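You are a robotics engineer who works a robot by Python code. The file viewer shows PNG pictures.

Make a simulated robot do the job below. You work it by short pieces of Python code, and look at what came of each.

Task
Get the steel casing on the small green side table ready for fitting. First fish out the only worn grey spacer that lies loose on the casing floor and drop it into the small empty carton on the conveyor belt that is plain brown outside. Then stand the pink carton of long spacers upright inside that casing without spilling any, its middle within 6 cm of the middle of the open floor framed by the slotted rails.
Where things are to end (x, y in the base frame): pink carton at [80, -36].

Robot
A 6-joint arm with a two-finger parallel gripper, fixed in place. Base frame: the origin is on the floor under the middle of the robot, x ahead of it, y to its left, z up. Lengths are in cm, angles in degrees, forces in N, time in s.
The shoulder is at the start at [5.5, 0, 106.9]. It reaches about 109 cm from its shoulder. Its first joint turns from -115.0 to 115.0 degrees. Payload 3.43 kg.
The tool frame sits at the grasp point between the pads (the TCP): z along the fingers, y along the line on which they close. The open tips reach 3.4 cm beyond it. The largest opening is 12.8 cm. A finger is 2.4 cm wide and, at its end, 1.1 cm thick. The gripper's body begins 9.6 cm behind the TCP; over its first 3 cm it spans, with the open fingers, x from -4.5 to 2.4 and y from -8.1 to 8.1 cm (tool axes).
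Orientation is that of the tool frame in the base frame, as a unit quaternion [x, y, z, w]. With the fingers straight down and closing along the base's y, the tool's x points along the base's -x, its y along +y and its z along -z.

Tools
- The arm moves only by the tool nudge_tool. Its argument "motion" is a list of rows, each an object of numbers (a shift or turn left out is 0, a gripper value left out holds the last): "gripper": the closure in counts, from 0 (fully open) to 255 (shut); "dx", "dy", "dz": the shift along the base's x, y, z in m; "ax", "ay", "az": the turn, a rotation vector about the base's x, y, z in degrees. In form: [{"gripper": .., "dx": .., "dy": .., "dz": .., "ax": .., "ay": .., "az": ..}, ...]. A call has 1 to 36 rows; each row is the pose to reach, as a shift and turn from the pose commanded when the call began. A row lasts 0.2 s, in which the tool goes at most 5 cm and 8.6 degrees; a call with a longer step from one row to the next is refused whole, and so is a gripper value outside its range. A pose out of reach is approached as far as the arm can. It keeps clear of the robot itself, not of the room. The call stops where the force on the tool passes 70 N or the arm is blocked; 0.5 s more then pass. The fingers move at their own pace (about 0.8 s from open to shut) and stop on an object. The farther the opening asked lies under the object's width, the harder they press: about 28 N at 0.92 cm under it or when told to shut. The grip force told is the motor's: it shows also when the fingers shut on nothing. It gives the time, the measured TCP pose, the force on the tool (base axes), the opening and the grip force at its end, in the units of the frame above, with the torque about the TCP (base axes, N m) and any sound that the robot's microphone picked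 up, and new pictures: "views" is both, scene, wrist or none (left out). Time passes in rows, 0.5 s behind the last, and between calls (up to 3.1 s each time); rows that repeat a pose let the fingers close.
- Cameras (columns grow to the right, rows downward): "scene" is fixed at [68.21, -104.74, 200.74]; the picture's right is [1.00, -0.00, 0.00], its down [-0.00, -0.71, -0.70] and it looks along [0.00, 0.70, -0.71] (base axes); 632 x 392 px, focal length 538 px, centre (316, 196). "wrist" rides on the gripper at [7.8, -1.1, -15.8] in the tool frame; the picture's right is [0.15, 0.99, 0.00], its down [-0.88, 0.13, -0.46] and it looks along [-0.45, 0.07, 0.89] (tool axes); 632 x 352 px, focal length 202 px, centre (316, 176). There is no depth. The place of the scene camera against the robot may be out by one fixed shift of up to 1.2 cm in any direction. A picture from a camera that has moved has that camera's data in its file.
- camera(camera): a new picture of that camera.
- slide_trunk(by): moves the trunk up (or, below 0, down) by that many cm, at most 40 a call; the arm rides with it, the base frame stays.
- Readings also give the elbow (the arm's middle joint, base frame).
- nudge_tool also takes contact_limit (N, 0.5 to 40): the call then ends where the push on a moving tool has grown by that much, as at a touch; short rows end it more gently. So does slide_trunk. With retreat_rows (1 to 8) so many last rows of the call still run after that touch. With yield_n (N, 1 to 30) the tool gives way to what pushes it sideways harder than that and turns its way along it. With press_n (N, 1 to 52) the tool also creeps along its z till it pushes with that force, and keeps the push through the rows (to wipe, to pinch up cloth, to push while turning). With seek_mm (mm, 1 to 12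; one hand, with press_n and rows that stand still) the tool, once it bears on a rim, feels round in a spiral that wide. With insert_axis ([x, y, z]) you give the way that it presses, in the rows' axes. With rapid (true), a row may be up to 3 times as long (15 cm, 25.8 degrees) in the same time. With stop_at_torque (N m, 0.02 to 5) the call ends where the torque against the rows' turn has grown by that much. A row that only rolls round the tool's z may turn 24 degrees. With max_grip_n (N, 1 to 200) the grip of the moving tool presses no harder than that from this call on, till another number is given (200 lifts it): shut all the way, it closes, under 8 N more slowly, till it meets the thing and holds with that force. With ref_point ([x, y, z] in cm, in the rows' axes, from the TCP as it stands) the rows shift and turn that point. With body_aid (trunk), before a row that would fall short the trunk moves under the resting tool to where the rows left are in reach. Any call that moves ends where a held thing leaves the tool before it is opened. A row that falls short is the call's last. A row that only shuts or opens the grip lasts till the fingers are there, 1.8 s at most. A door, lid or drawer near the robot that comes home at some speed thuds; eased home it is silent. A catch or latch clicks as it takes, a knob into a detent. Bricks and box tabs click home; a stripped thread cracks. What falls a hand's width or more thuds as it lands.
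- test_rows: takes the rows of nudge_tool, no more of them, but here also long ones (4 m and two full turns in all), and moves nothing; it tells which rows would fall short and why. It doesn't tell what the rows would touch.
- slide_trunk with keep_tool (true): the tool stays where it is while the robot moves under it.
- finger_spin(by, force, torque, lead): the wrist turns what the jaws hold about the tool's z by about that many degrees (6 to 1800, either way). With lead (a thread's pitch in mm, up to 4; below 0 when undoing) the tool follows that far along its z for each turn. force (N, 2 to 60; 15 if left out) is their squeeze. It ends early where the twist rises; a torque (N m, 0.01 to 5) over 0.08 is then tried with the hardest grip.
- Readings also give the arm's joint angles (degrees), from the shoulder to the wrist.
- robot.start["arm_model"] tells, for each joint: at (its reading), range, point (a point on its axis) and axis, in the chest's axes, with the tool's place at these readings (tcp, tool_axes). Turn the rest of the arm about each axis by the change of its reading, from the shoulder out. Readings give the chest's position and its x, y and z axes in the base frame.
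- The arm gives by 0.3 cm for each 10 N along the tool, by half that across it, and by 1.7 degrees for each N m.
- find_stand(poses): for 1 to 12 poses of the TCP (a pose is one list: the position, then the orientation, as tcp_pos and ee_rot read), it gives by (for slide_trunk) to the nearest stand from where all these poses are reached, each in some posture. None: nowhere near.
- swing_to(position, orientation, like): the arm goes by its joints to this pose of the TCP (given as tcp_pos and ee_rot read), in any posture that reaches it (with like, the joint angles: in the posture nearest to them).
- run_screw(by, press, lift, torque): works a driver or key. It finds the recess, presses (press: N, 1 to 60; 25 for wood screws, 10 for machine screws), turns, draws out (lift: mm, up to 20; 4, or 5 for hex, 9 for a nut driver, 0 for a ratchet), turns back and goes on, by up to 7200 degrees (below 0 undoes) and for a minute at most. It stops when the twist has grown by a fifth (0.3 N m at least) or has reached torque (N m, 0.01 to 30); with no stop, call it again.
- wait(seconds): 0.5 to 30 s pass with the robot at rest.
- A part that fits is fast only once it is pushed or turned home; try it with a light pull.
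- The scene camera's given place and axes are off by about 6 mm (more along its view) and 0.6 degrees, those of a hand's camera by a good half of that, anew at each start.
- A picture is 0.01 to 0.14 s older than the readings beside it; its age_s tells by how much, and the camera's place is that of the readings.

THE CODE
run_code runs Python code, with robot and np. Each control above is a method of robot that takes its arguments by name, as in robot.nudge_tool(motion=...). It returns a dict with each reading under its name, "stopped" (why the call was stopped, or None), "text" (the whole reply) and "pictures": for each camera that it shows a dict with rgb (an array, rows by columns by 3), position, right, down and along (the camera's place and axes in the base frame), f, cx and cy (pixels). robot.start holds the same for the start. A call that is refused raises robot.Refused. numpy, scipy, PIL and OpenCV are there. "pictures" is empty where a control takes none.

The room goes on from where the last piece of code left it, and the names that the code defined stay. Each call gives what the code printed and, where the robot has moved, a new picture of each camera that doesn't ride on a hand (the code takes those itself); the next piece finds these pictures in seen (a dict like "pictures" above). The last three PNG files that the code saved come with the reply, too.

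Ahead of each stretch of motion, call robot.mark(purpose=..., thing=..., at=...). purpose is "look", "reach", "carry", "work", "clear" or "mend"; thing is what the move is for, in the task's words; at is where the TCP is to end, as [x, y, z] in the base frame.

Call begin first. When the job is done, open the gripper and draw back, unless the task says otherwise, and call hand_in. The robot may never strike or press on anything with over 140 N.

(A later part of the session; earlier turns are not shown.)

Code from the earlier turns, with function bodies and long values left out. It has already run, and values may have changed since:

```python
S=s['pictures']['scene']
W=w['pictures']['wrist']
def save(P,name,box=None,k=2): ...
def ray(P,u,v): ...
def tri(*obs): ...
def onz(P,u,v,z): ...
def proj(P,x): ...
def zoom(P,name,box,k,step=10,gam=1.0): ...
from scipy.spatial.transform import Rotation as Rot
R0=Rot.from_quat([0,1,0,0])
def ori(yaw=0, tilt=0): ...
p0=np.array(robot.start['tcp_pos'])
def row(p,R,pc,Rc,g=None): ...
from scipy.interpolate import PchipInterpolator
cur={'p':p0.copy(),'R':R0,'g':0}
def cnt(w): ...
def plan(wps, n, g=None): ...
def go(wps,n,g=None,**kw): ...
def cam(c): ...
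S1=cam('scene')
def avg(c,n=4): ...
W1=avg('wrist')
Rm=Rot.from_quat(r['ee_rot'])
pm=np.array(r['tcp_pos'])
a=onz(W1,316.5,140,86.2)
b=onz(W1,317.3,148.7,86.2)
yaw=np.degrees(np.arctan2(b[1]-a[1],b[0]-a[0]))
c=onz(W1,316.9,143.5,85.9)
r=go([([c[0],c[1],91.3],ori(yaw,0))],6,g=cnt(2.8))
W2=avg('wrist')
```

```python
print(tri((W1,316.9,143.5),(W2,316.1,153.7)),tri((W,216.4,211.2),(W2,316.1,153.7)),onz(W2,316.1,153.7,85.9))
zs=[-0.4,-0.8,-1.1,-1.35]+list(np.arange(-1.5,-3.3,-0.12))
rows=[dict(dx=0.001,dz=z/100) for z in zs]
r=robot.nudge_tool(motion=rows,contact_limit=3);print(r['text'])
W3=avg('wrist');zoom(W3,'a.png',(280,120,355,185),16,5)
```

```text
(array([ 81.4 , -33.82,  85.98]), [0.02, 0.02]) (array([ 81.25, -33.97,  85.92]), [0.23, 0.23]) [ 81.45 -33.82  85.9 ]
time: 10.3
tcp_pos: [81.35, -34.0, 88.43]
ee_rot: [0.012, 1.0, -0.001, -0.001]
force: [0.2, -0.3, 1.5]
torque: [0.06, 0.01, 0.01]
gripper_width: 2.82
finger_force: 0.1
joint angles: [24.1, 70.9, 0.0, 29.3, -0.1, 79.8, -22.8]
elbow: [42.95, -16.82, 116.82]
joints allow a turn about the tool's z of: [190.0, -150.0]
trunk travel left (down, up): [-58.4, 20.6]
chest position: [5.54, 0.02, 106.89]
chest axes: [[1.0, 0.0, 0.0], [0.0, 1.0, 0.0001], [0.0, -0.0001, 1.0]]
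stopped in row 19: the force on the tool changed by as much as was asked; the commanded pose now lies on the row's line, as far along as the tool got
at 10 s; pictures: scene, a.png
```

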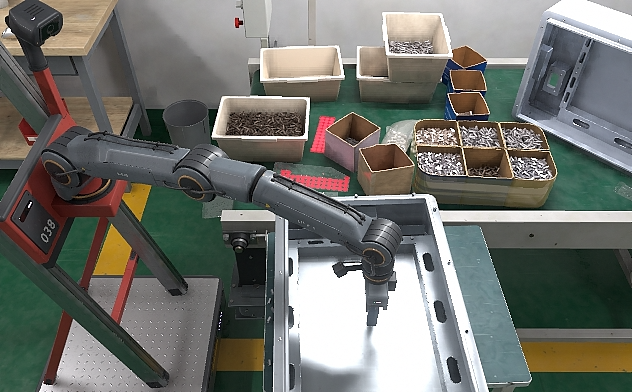

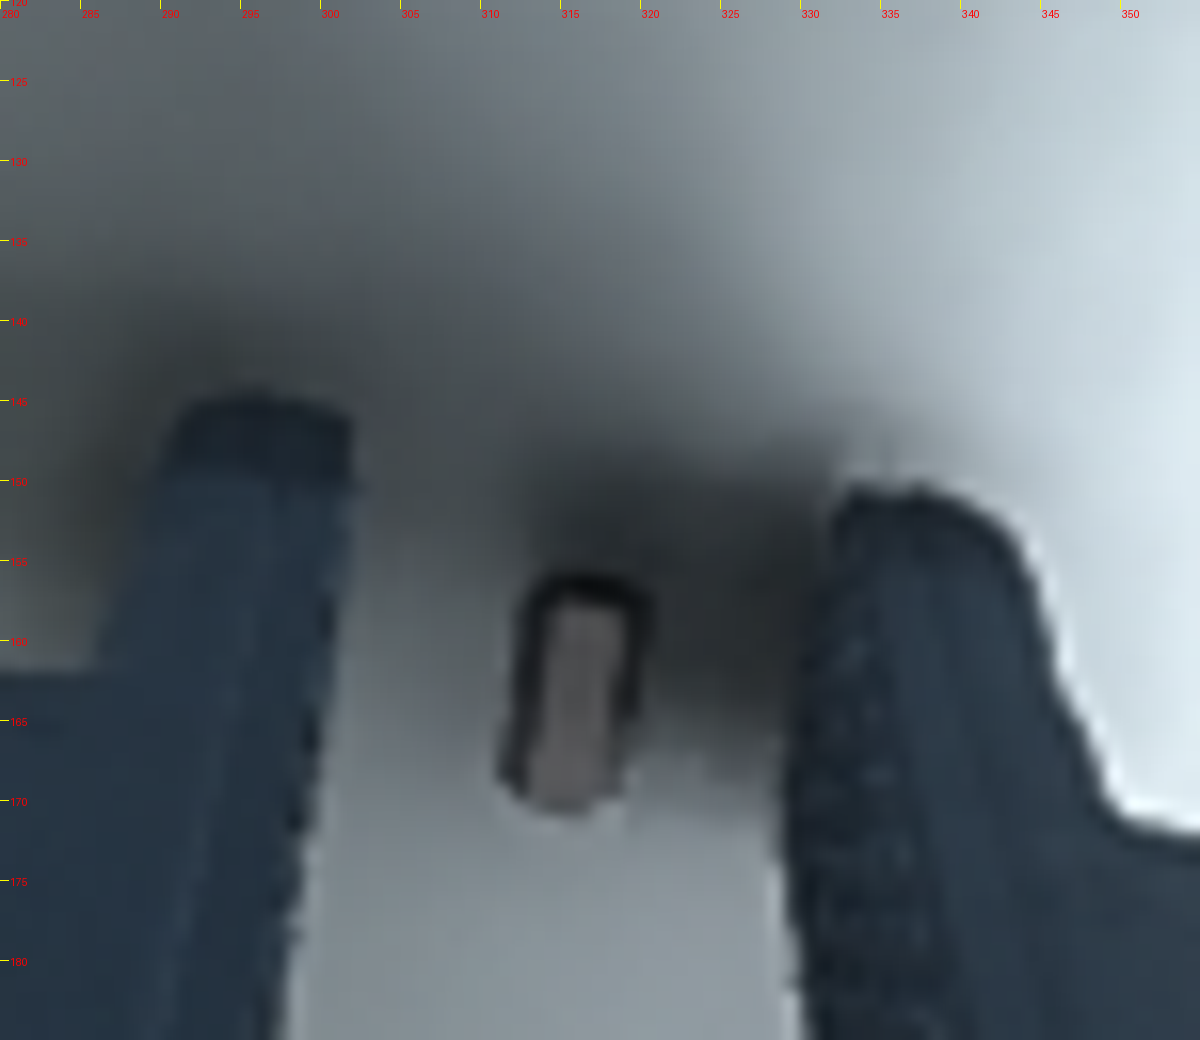

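```python
r=robot.nudge_tool(motion=[dict(dz=0.0007,gripper=g) for g in (212,224,236,246,255,255)],max_grip_n=15);print(r['text'])
W4=avg('wrist');zoom(W4,'a.png',(280,120,355,185),16,5,gam=0.7)
```

```text
time: 13.1
tcp_pos: [81.49, -33.89, 88.41]
ee_rot: [0.012, 1.0, -0.001, -0.001]
force: [0.8, -0.9, -0.4]
mean force: [-0.02, -0.01, 0.11]
torque: [0.01, -0.02, -0.02]
gripper_width: 0.73
finger_force: 13.2
joint angles: [24.0, 70.8, 0.0, 29.2, -0.1, 79.9, -22.7]
elbow: [42.95, -16.82, 116.82]
joints allow a turn about the tool's z of: [190.0, -150.0]
trunk travel left (down, up): [-58.4, 20.6]
chest position: [5.54, 0.02, 106.89]
chest axes: [[1.0, 0.0, -0.0001], [0.0, 1.0, 0.0001], [0.0001, -0.0001, 1.0]]
at 13 s; pictures: scene, a.png
```

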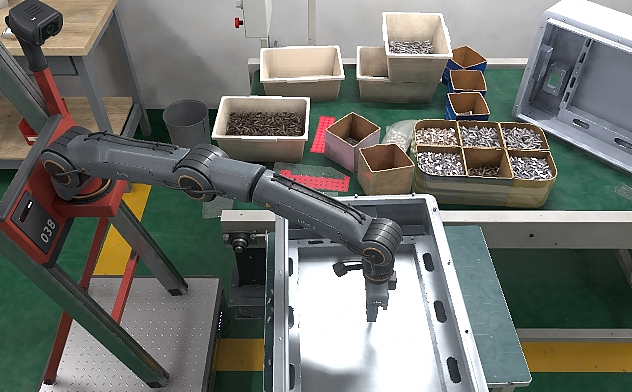

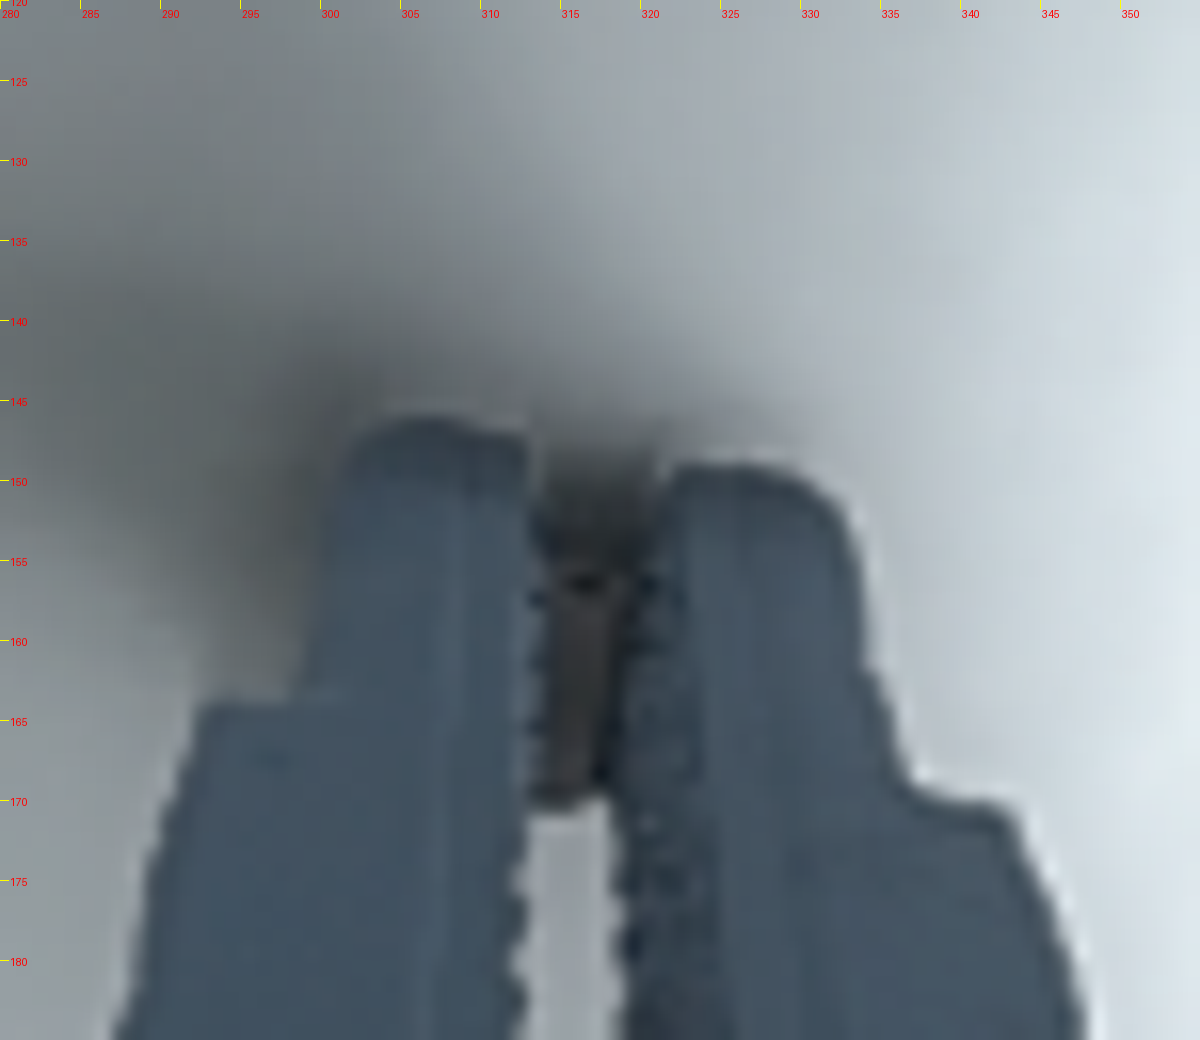

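```python
robot.mark(purpose='carry',thing='worn grey spacer',at=[88.5,17,90])
r=robot.slide_trunk(by=16);print(r['text'])
cur.update(p=np.array(r['tcp_pos']),R=Rot.from_quat(r['ee_rot']),g=255)
W5=avg('wrist');zoom(W5,'a.png',(280,120,355,185),10,5,gam=0.7);save(W5,'w.png',k=2.5)
```

```text
time: 14.2
tcp_pos: [81.45, -33.92, 92.26]
ee_rot: [0.012, 1.0, -0.001, -0.001]
force: [-0.1, -0.4, 0.2]
torque: [-0.02, 0.04, 0.02]
gripper_width: 0.73
finger_force: 13.1
joint angles: [23.7, 78.4, 0.0, 14.3, -0.1, 87.2, -22.5]
elbow: [42.72, -16.9, 115.34]
out of reach, approached as far as the arm can: row 1
trunk travel left (down, up): [-62.4, 16.6]
chest position: [4.48, -0.02, 110.88]
chest axes: [[1.0, 0.0, 0.0], [0.0, 1.0, 0.0], [0.0, 0.0, 1.0]]
at 14 s; pictures: scene, a.png, w.png
```

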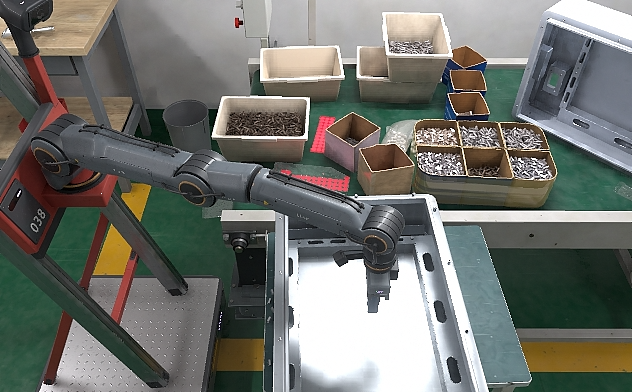

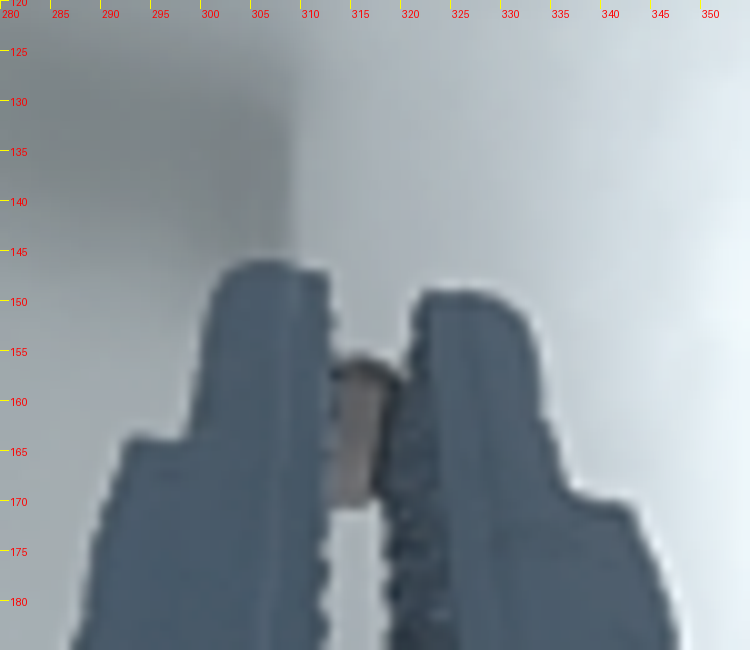

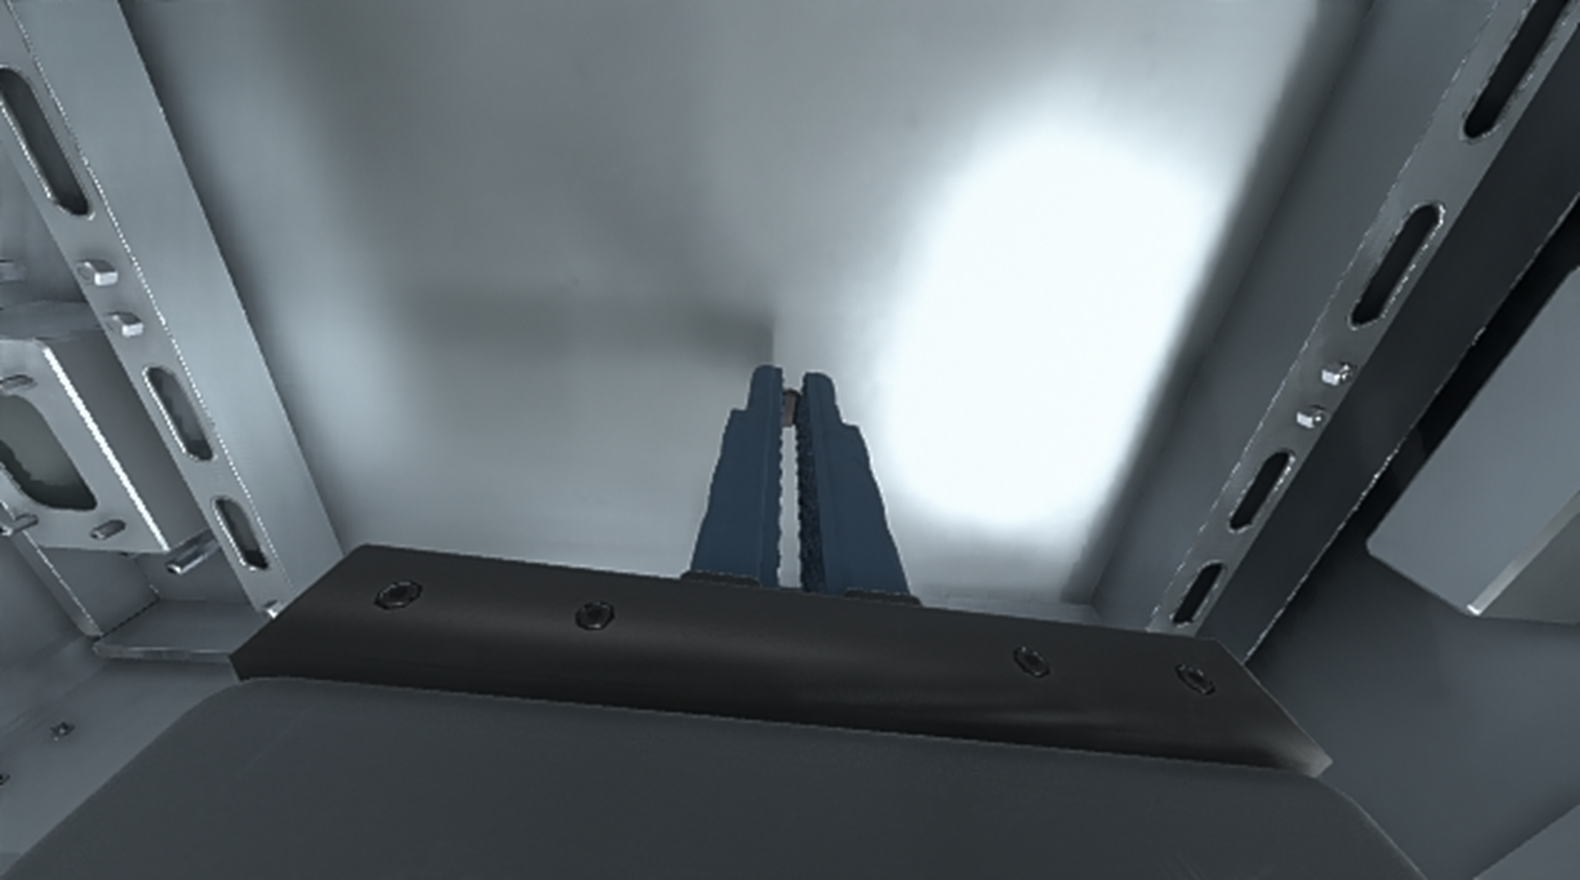

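```python
wps=[([79.5,-30,103],ori(-1,6)),([80.5,-17,110],ori(1,9)),([83,0,110],ori(6,11)),([86,16.7,103.5],ori(12,12))]
rows,pts=plan(wps,22);print(pts.round(1))
r=go(wps,22)
if r:
    W6=avg('wrist');S6=avg('scene');save(W6,'w.png',k=2.5)
```

```text
[[ 8.140e+01 -3.390e+01  9.260e+01]
 [ 8.110e+01 -3.380e+01  9.370e+01]
 [ 8.070e+01 -3.340e+01  9.530e+01]
 [ 8.030e+01 -3.280e+01  9.750e+01]
 [ 7.980e+01 -3.180e+01  9.990e+01]
 [ 7.950e+01 -3.040e+01  1.024e+02]
 [ 7.950e+01 -2.850e+01  1.047e+02]
 [ 7.980e+01 -2.520e+01  1.071e+02]
 [ 8.010e+01 -2.120e+01  1.092e+02]
 [ 8.050e+01 -1.690e+01  1.100e+02]
 [ 8.100e+01 -1.270e+01  1.100e+02]
 [ 8.170e+01 -8.300e+00  1.100e+02]
 [ 8.240e+01 -3.900e+00  1.100e+02]
 [ 8.300e+01  1.000e-01  1.100e+02]
 [ 8.360e+01  3.800e+00  1.096e+02]
 [ 8.420e+01  7.100e+00  1.086e+02]
 [ 8.470e+01  9.900e+00  1.073e+02]
 [ 8.520e+01  1.230e+01  1.061e+02]
 [ 8.550e+01  1.420e+01  1.050e+02]
 [ 8.580e+01  1.560e+01  1.042e+02]
 [ 8.590e+01  1.640e+01  1.037e+02]
 [ 8.600e+01  1.670e+01  1.035e+02]]
time: 18.9
tcp_pos: [85.79, 16.69, 103.44]
ee_rot: [-0.104, 0.989, 0.013, 0.106]
force: [0.3, -0.1, -0.8]
torque: [0.03, -0.02, 0.03]
gripper_width: 0.63
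finger_force: 14.1
joint angles: [-11.5, 52.5, 0.0, 50.1, 0.2, 65.0, -0.6]
elbow: [39.4, 7.2, 133.48]
joints allow a turn about the tool's z of: [170.0, -170.0]
trunk travel left (down, up): [-62.4, 16.6]
chest position: [4.49, -0.01, 110.87]
chest axes: [[1.0, 0.0, 0.0], [0.0, 1.0, -0.0001], [0.0, 0.0001, 1.0]]
at 19 s; pictures: scene, w.png
```

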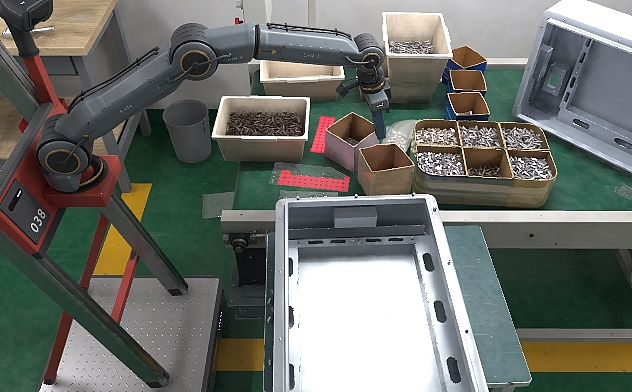

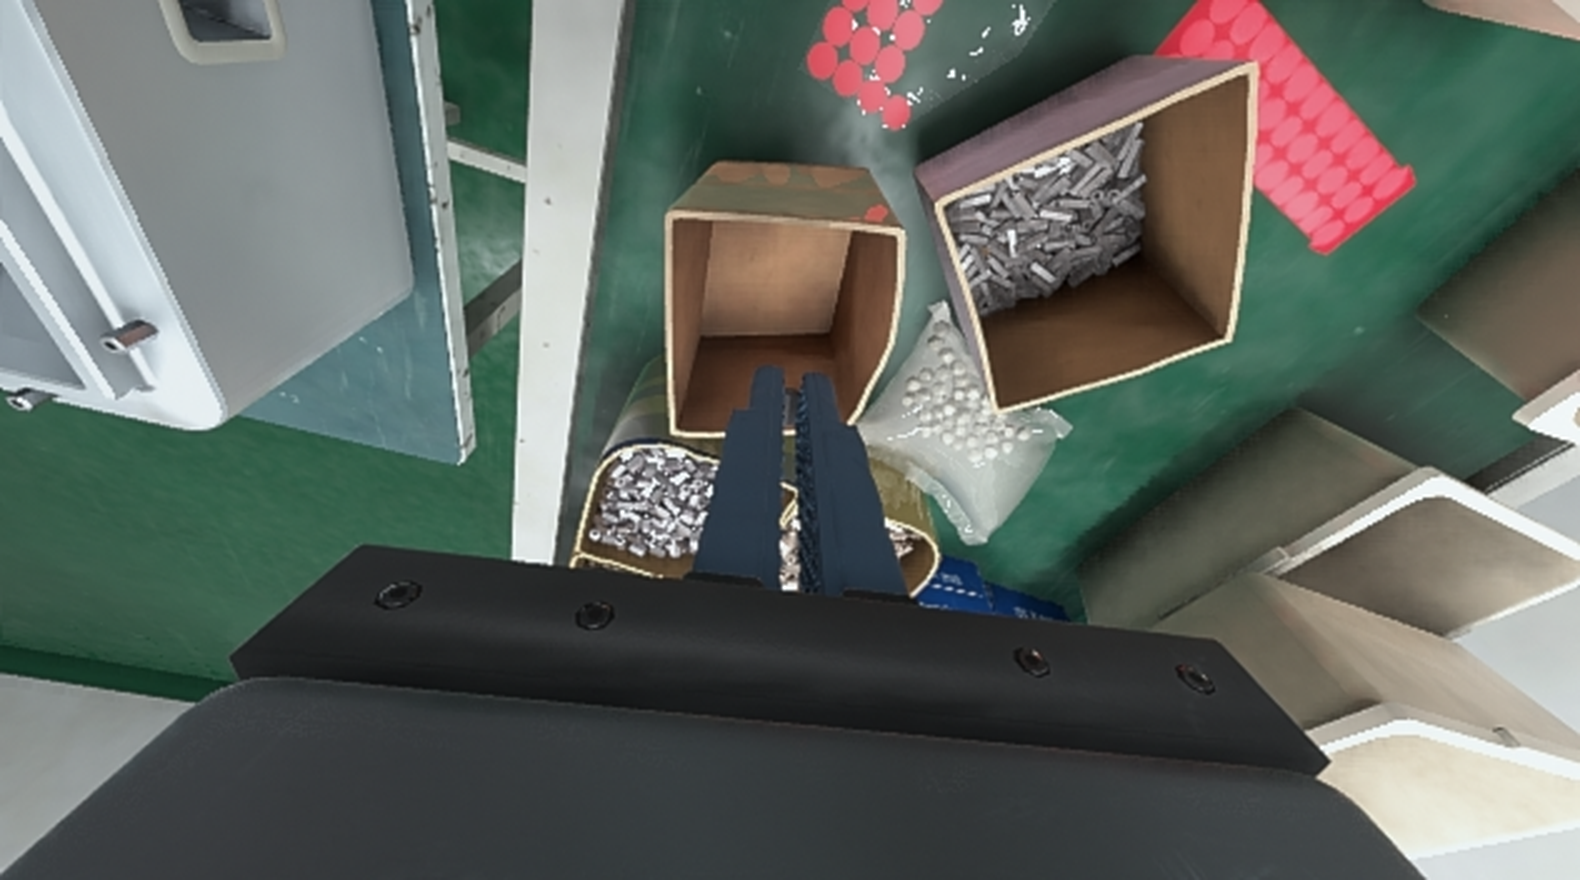

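```python
k=2.5
B=[tri((S,*s),(W6,w[0]/k,w[1]/k)) for s,w in [((359.5,149),(903,230)),((395,143.6),(850,428)),((414.3,165),(673,434)),((371.8,172),(668,214))]]
Pk=[tri((S,*s),(W6,w[0]/k,w[1]/k)) for s,w in [((326,129.5),(1254,65)),((352.5,112),(1230,341)),((380.3,128.3),(997,411)),((353.7,146.7),(939,204))]]
for x in B+Pk: print(x)
print(np.mean([b[0] for b in B],0),np.mean([b[0] for b in Pk],0))
print([np.linalg.norm(Pk[i][0]-Pk[i-1][0]) for i in range(4)])
print('pink bottom',tri((S,353.6,172.7),(W6,916/k,168/k)),tri((S,324,155),(W6,1140/k,56/k)),tri((W,384.7,217),(W6,916/k,168/k)))
zoom(W6,'a.png',(280,120,355,185),10,5,gam=0.7);zoom(W6,'b.png',(355,10,515,175),7)
```

```text
(array([80.92, 20.03, 93.75]), [0.63, 0.63])
(array([92.32, 22.96, 93.1 ]), [0.54, 0.54])
(array([96.89, 12.99, 93.15]), [0.66, 0.66])
(array([84.01,  9.99, 93.5 ]), [0.57, 0.57])
(array([71.21, 27.69, 95.53]), [0.25, 0.25])
(array([79.58, 36.46, 95.27]), [0.59, 0.59])
(array([88.36, 30.8 , 92.73]), [0.7, 0.7])
(array([79.26, 20.78, 94.11]), [0.53, 0.53])
[88.535  16.4925 93.375 ] [79.6025 28.9325 94.41  ]
[np.float64(10.70359752606572), np.float64(12.125897904897602), np.float64(10.750609285059149), np.float64(13.605689986178573)]
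pink bottom (array([79.84, 22.19, 82.01]), [0.58, 0.58]) (array([70.61, 30.34, 82.69]), [0.38, 0.38]) (array([79.48, 22.48, 80.38]), [0.09, 0.09])
at 19 s; pictures: a.png, b.png
```

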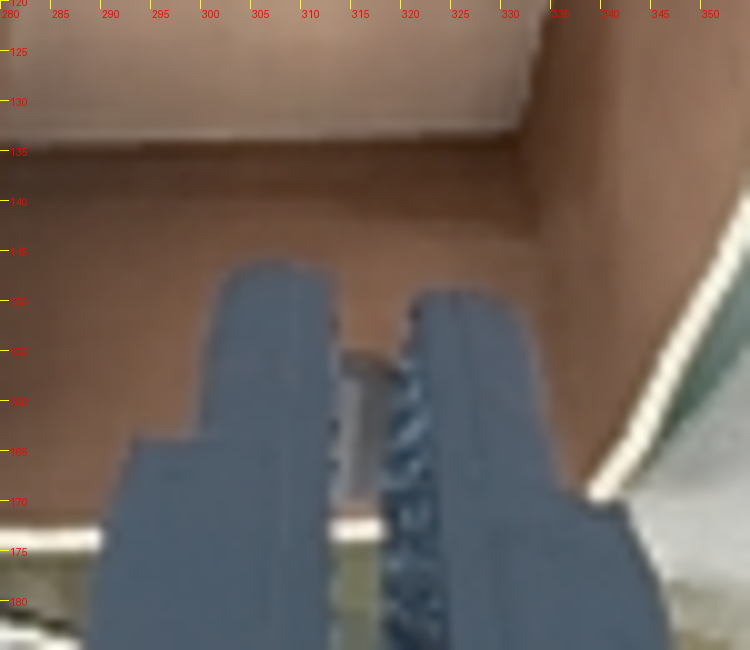

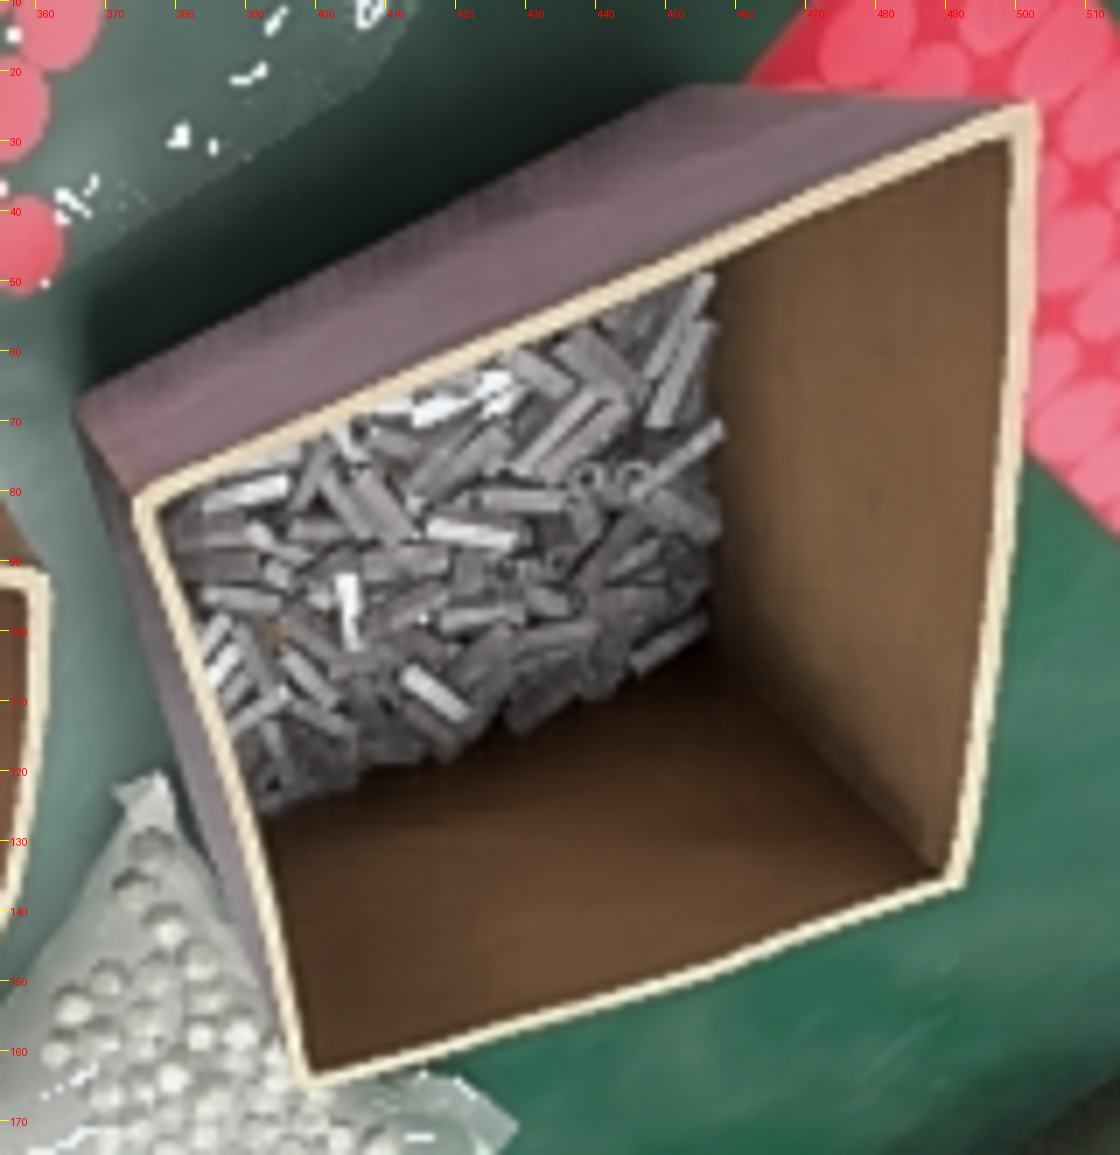

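```python
robot.mark(purpose='carry',thing='worn grey spacer',at=[87.9,16.5,89.5])
r=go([([87.9,16.5,89.5],ori(12,11))],9)
W7=avg('wrist');save(W7,'w0.png',k=2)
if r and not r['stopped'] and r['gripper_width']>0.4:
    robot.mark(purpose='clear',thing='worn grey spacer',at=[87.9,16.5,89.5])
    r=robot.nudge_tool(motion=[dict(gripper=cnt(2.6))]);cur['g']=cnt(2.6);print(r['text'])
    W8=avg('wrist');save(W8,'w.png',k=2.5)
```

```text
time: 21.3
tcp_pos: [87.84, 16.48, 89.52]
ee_rot: [-0.104, 0.99, 0.014, 0.096]
force: [0.2, 0.3, -0.7]
torque: [0.01, 0.03, -0.02]
gripper_width: 0.63
finger_force: 14.5
joint angles: [-11.0, 64.2, 0.0, 46.9, 0.6, 57.9, -1.2]
elbow: [43.11, 7.64, 125.6]
joints allow a turn about the tool's z of: [170.0, -170.0]
trunk travel left (down, up): [-62.4, 16.6]
chest position: [4.51, -0.01, 110.87]
chest axes: [[1.0, 0.0, -0.0002], [0.0, 1.0, -0.0001], [0.0002, 0.0001, 1.0]]
time: 21.8
tcp_pos: [87.93, 16.45, 89.54]
ee_rot: [-0.104, 0.99, 0.014, 0.095]
force: [0.0, 0.1, 0.3]
mean force: [-0.27, 0.11, -0.43]
torque: [0.0, 0.02, 0.02]
gripper_width: 2.58
finger_force: 0.2
joint angles: [-11.0, 64.3, 0.0, 46.7, 0.6, 58.0, -1.2]
elbow: [43.06, 7.56, 125.41]
joints allow a turn about the tool's z of: [170.0, -170.0]
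trunk travel left (down, up): [-62.4, 16.6]
chest position: [4.5, -0.01, 110.87]
chest axes: [[1.0, 0.0, -0.0001], [0.0, 1.0, -0.0001], [0.0001, 0.0001, 1.0]]
at 22 s; pictures: scene, w0.png, w.png
```

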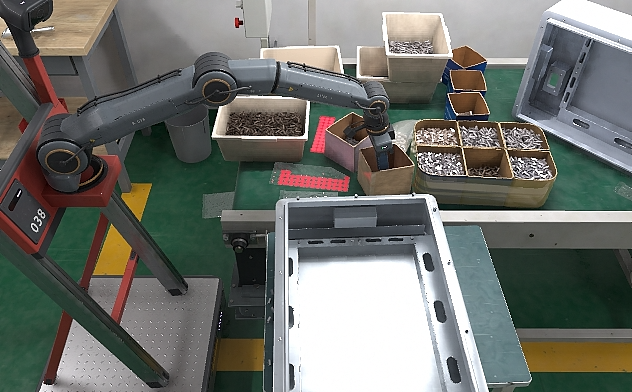

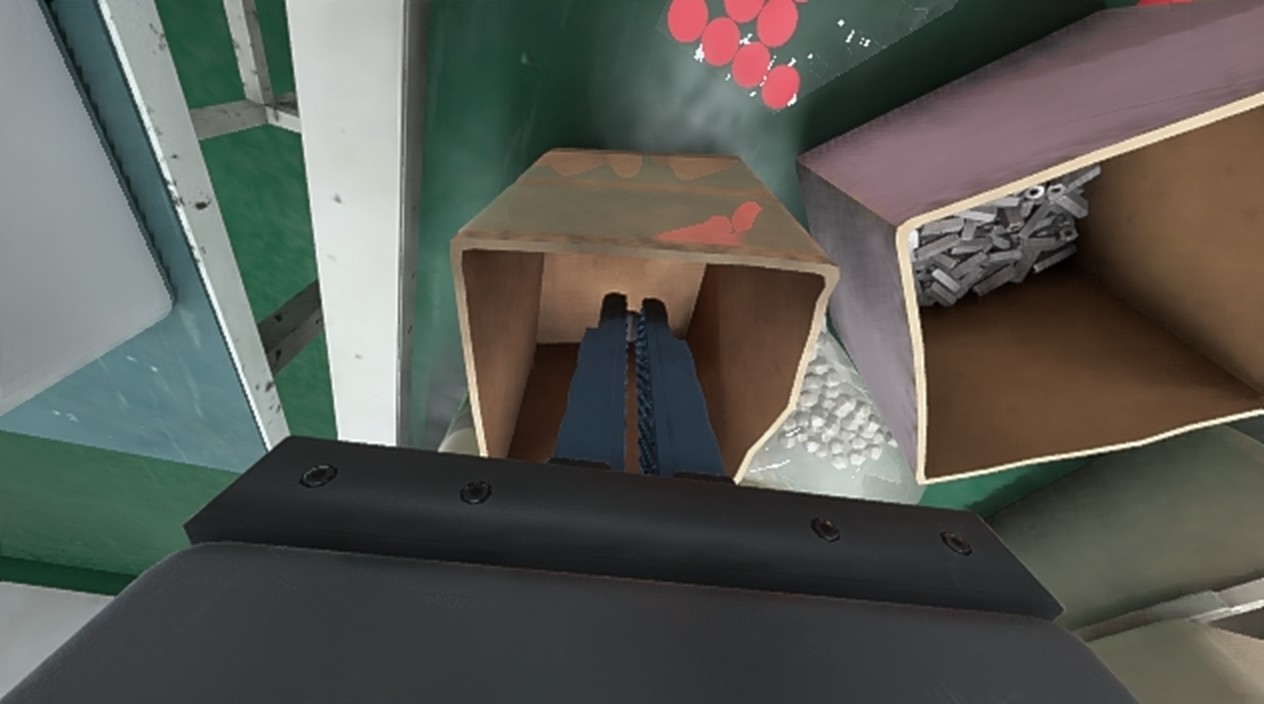

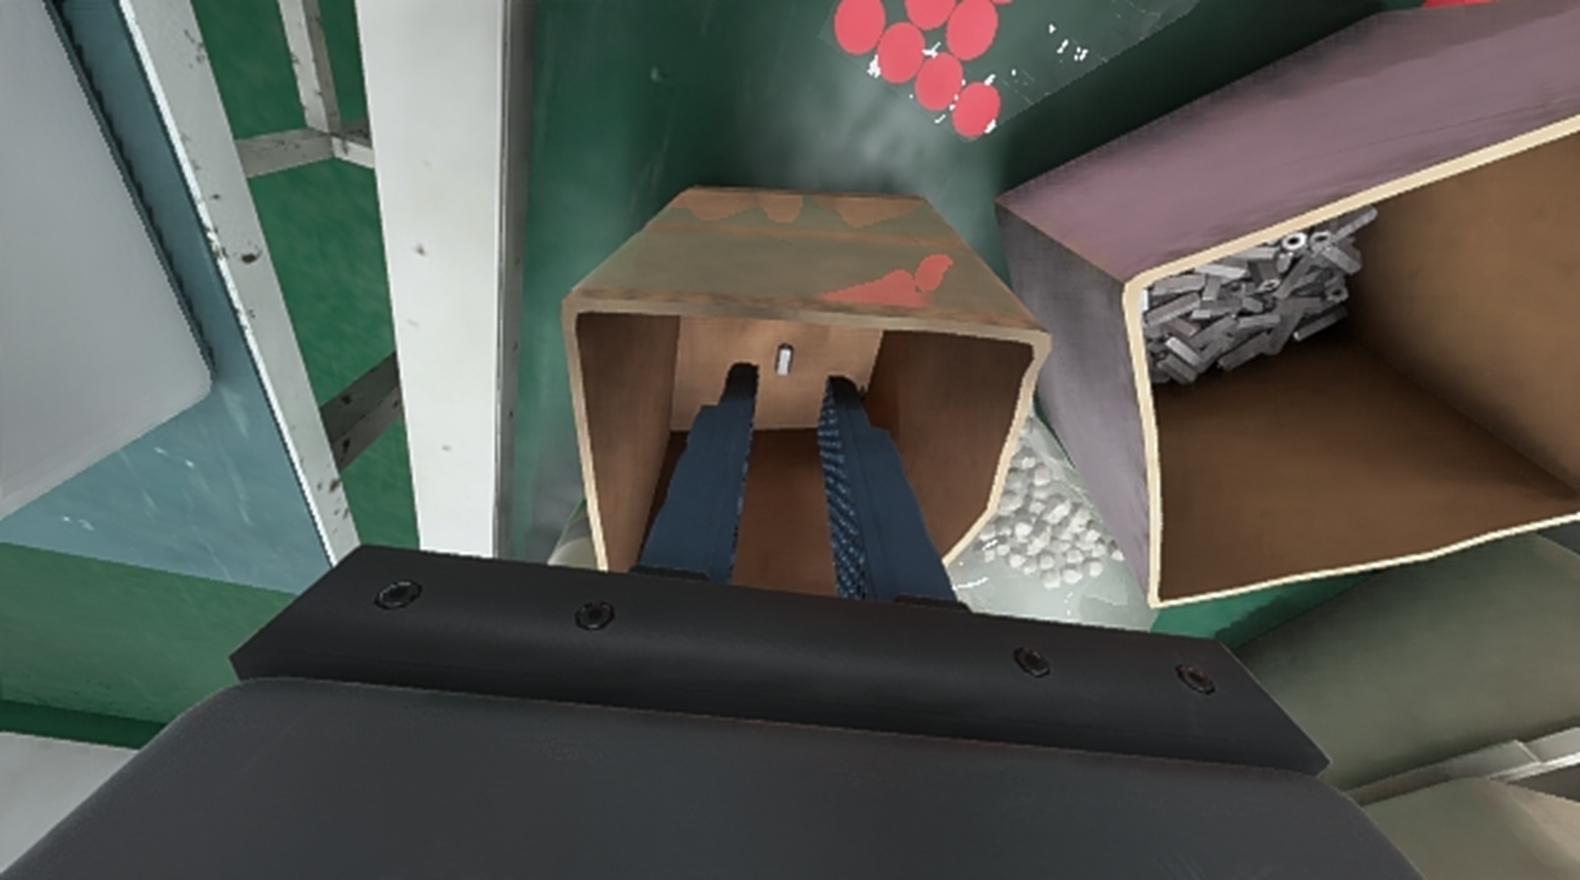

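```python
print('near top',tri((W6,375.7,81.7),(W8,1130/k,288/k)),tri((W6,375.7,81.7),(W8,1130/k,288/k),(W,391.8,242)))
print('right top',tri((W6,399,164.5),(W8,1155/k,604/k)))
print('near bot',tri((W6,365.3,68),(W8,997/k,203/k)),tri((W6,365.3,68),(W8,997/k,203/k),(W,384.7,217)))
print('left bot',tri((W6,454,22),(W8,1378/k,13/k)))
print('fill',tri((W6,439,78),(W8,1294/k,241/k)),tri((W6,417,109),(W8,1184/k,351/k)))
print('brown',tri((W6,668/k,214/k),(W8,568/k,303/k)))
for z in (92.5,93,93.5,94):
    C=np.array([onz(W6,*p,z) for p in [(501,27),(491.5,136),(399,164.5),(375.7,81.7)]])
    Cs=np.array([onz(S,*p,z) for p in [(326,129.5),(352.5,112),(380.3,128.3),(353.7,146.7)]])
    print(z,C[:,:2].tolist(),[round(np.linalg.norm(C[i]-C[i-1]),2) for i in range(4)])
    print('  S',Cs[:,:2].tolist(),[round(np.linalg.norm(Cs[i]-Cs[i-1]),2) for i in range(4)])
```

```text
near top (array([79.05, 21.21, 92.66]), [0.1, 0.1]) (array([79.03, 20.83, 93.07]), [0.28, 0.1, 0.31])
right top (array([87.74, 30.23, 92.76]), [0.09, 0.09])
near bot (array([79.63, 22.29, 81.16]), [0.12, 0.12]) (array([79.73, 22.61, 80.1 ]), [0.12, 0.17, 0.05])
left bot (array([69.95, 31.59, 79.89]), [0.05, 0.05])
fill (array([76.66, 33.28, 82.62]), [0.09, 0.09]) (array([81.94, 33.38, 82.35]), [0.06, 0.06])
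brown (array([83.6 ,  9.9 , 93.06]), [0.04, 0.04])
92.5 [[70.45, 29.88], [79.46, 38.91], [87.78, 30.44], [78.97, 21.25]] [np.float64(12.13), np.float64(12.76), np.float64(11.87), np.float64(12.73)]
  S [[71.51, 31.3], [80.45, 40.57], [88.96, 31.9], [79.97, 22.81]] [np.float64(11.99), np.float64(12.88), np.float64(12.15), np.float64(12.78)]
93 [[70.55, 29.55], [79.37, 38.39], [87.53, 30.09], [78.9, 21.1]] [np.float64(11.88), np.float64(12.49), np.float64(11.64), np.float64(12.46)]
  S [[71.5, 30.67], [80.4, 39.9], [88.87, 31.27], [79.91, 22.22]] [np.float64(11.92), np.float64(12.82), np.float64(12.09), np.float64(12.74)]
93.5 [[70.64, 29.21], [79.29, 37.88], [87.27, 29.74], [78.82, 20.94]] [np.float64(11.63), np.float64(12.25), np.float64(11.4), np.float64(12.2)]
  S [[71.48, 30.04], [80.34, 39.22], [88.77, 30.64], [79.86, 21.63]] [np.float64(11.87), np.float64(12.76), np.float64(12.03), np.float64(12.67)]
94 [[70.74, 28.88], [79.2, 37.36], [87.02, 29.4], [78.74, 20.78]] [np.float64(11.38), np.float64(11.98), np.float64(11.16), np.float64(11.95)]
  S [[71.47, 29.41], [80.28, 38.55], [88.68, 30.01], [79.8, 21.04]] [np.float64(11.81), np.float64(12.69), np.float64(11.98), np.float64(12.62)]
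at 22 s; pictures: none, as the robot has not moved
```

```python
print('tub',tri((S,309.5,97),(W,498,214)),tri((S,308,139),(W,431,204)))
robot.mark(purpose='reach',thing='pink carton of long spacers',at=[74.8,34.4,88.5])
wps=[([86.3,16.8,98],ori(13,10)),([81.5,24,102],ori(27,5)),([74.9,34.3,99],ori(45,0))]
rows,pts=plan(wps,16);print(pts.round(1).tolist())
for i,rw in enumerate(rows): rw['gripper']=cnt(2.6+2.4*np.clip((i-6)/6,0,1))
print(robot.test_rows(motion=rows)['text'])
r=robot.nudge_tool(motion=rows);print(r['text']);cur.update(p=np.array(wps[-1][0],float),R=wps[-1][1],g=cnt(5))
W9=avg('wrist');S9=avg('scene');save(W9,'w.png',k=2.5)
```

```text
tub (array([65.95, 48.81, 91.83]), [0.73, 0.73]) (array([65.71, 28.5 , 90.75]), [0.11, 0.11])
[[87.9, 16.5, 89.9], [87.8, 16.5, 90.9], [87.7, 16.5, 92.6], [87.3, 16.6, 94.6], [86.8, 16.7, 96.7], [86.0, 17.0, 98.5], [84.8, 18.6, 100.2], [83.1, 21.4, 101.5], [81.4, 24.2, 102.0], [79.9, 26.4, 101.9], [78.5, 28.6, 101.6], [77.3, 30.5, 101.0], [76.3, 32.1, 100.3], [75.5, 33.3, 99.7], [75.1, 34.0, 99.2], [74.9, 34.3, 99.0]]
every row is in reach
time: 25.6
tcp_pos: [75.0, 34.35, 99.04]
ee_rot: [-0.383, 0.924, 0.001, 0.002]
force: [0.3, 0.3, 0.7]
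torque: [0.03, 0.05, 0.05]
gripper_width: 5.05
finger_force: 0.1
joint angles: [-26.0, 55.2, 0.0, 50.4, 0.1, 74.2, -19.1]
elbow: [37.55, 15.91, 131.55]
joints allow a turn about the tool's z of: [190.0, -150.0]
trunk travel left (down, up): [-62.4, 16.6]
chest position: [4.49, -0.01, 110.87]
chest axes: [[1.0, 0.0, 0.0], [0.0, 1.0, -0.0001], [0.0, 0.0001, 1.0]]
at 26 s; pictures: scene, w.png
```

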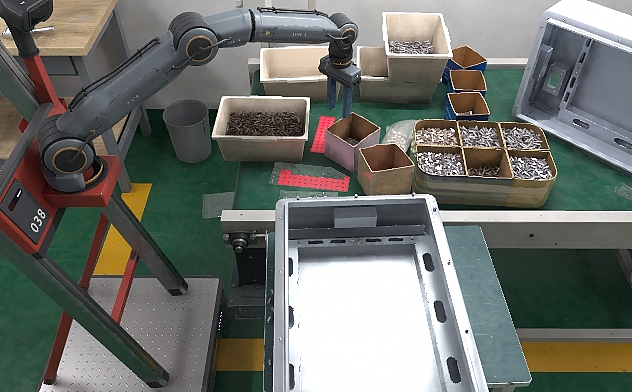

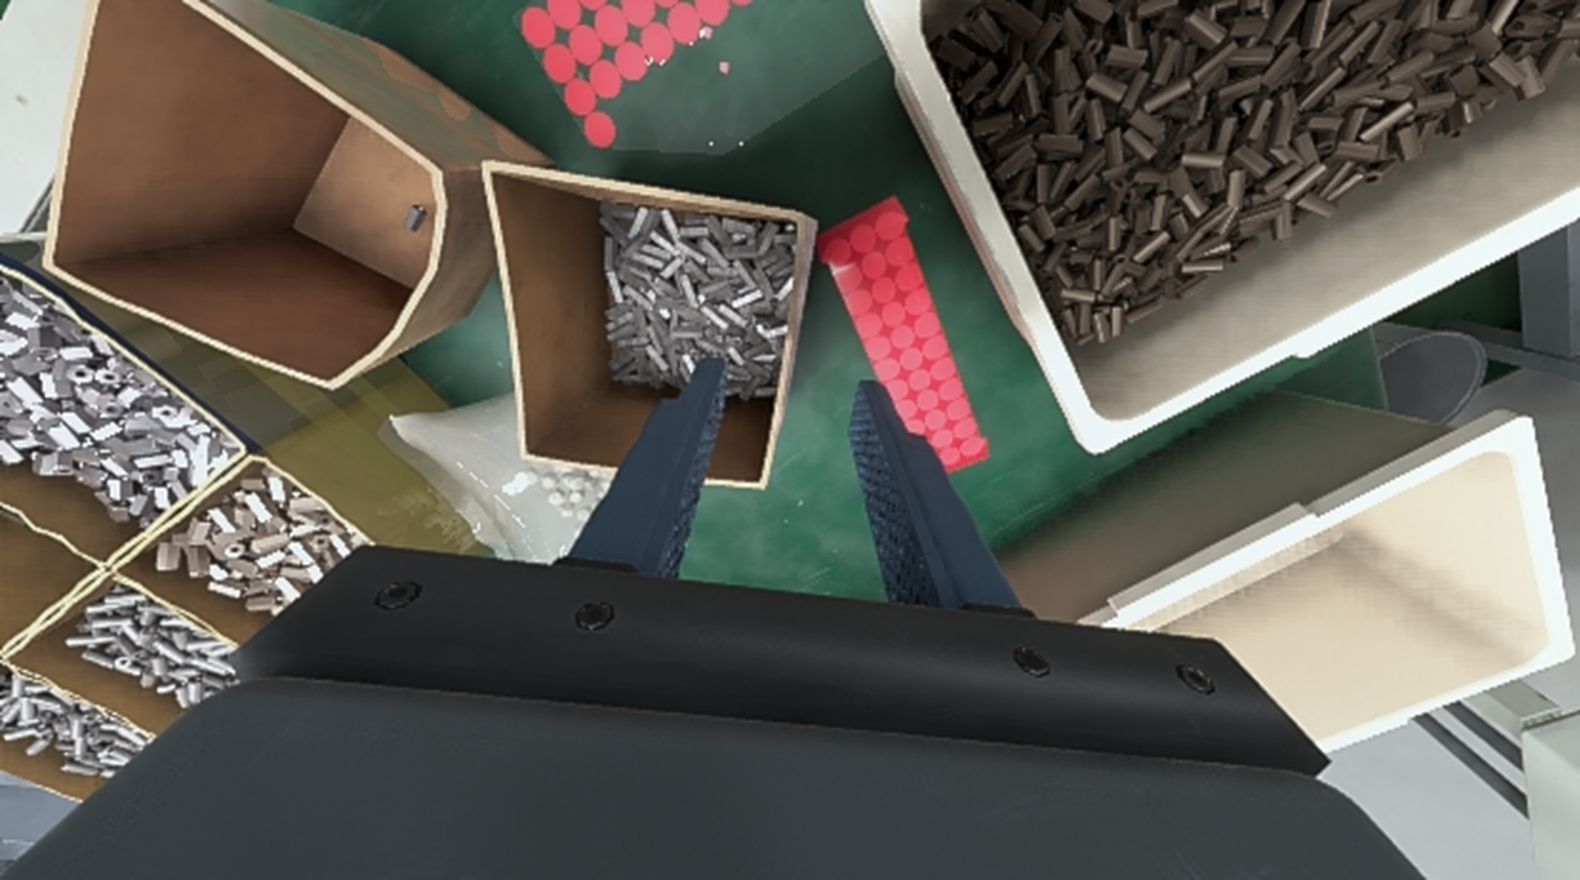

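```python
zoom(W9,'a.png',(270,70,370,205),9,10)
T={n:tri((W6,*a),(W9,b[0]/k,b[1]/k)) for n,a,b in [('L',(501,27),(803,217)),('F',(491.5,136),(764,486)),('R',(399,164.5),(523,457)),('N',(375.7,81.7),(487,166)),('Lb',(454,22),(818,221))]}
ey=np.array([-.7071,.7071,0]);ex=np.array([.7071,.7071,0]);pm=np.array(r['tcp_pos'])
for n,(x,e) in T.items(): print(n,x,e,round((x-pm)@ex,2),round((x-pm)@ey,2))
```

```text
L [70.55 29.43 93.16] [0.03, 0.03] -6.63 -0.33
F [79.37 38.29 93.11] [0.01, 0.01] 5.88 -0.3
R [87.43 29.9  93.4 ] [0.11, 0.11] 5.64 -11.94
N [78.88 21.   93.35] [0.03, 0.03] -6.7 -12.18
Lb [70.12 30.88 81.3 ] [0.02, 0.02] -5.9 1.0
at 26 s; pictures: a.png
```

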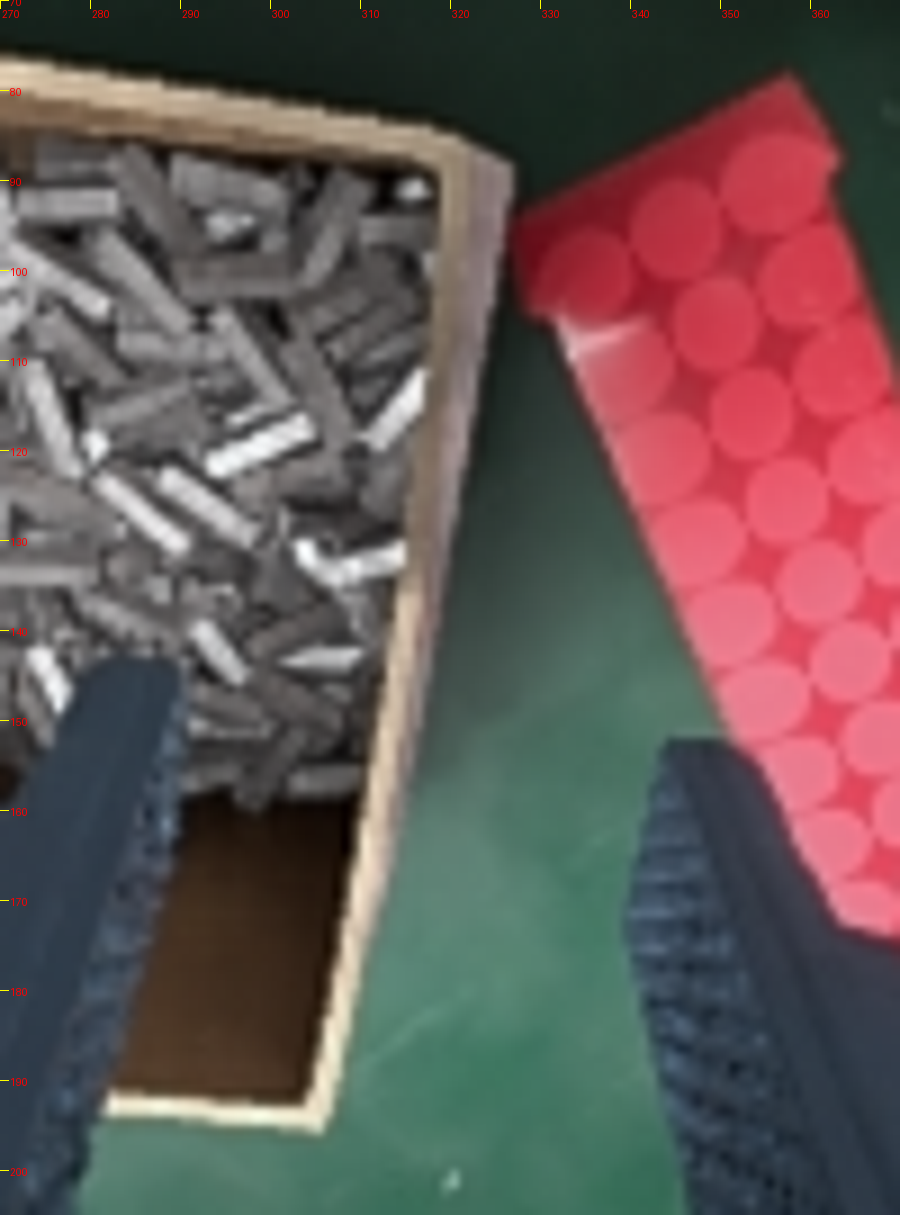

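```python
for p,z in [((327,89),80.5),((321.5,123),80.5),((318,143),80.5),((313.3,165),80.5),((316,137),93.2),((313.3,148),93.2),((311.5,157),93.2)]:
    x=onz(W9,*p,z);print(z,round((x-pm)@ex,2),round((x-pm)@ey,2))
Rg=Rot.from_rotvec(ex*np.radians(3.0))*ori(45,0);print(Rg.apply([0,0,1])@ey)
pg=pm+ex*(-0.1)+ey*0.15;pg[2]=88.7;print(pg)
r=go([(pg,Rg)],9,g=cnt(3.5))
W10=avg('wrist');save(W10,'w.png',k=2.5)
```

```text
80.5 -5.75 1.03
80.5 -0.45 1.0
80.5 3.07 0.95
80.5 7.37 0.72
93.2 -1.63 -0.09
93.2 -0.35 -0.21
93.2 0.74 -0.26
0.052334952898042256
[74.823225 34.385355 88.7     ]
time: 27.8
tcp_pos: [74.75, 34.29, 88.63]
ee_rot: [-0.383, 0.924, 0.026, -0.009]
force: [0.3, 0.2, -0.1]
torque: [-0.01, -0.02, 0.04]
gripper_width: 3.41
finger_force: 0.1
joint angles: [-25.1, 61.2, 0.0, 53.4, 3.2, 66.4, -21.2]
elbow: [39.68, 16.68, 127.36]
joints allow a turn about the tool's z of: [190.0, -150.0]
trunk travel left (down, up): [-62.4, 16.6]
chest position: [4.49, -0.01, 110.87]
chest axes: [[1.0, 0.0, 0.0], [0.0, 1.0, -0.0001], [0.0, 0.0001, 1.0]]
at 28 s; pictures: scene, w.png
```

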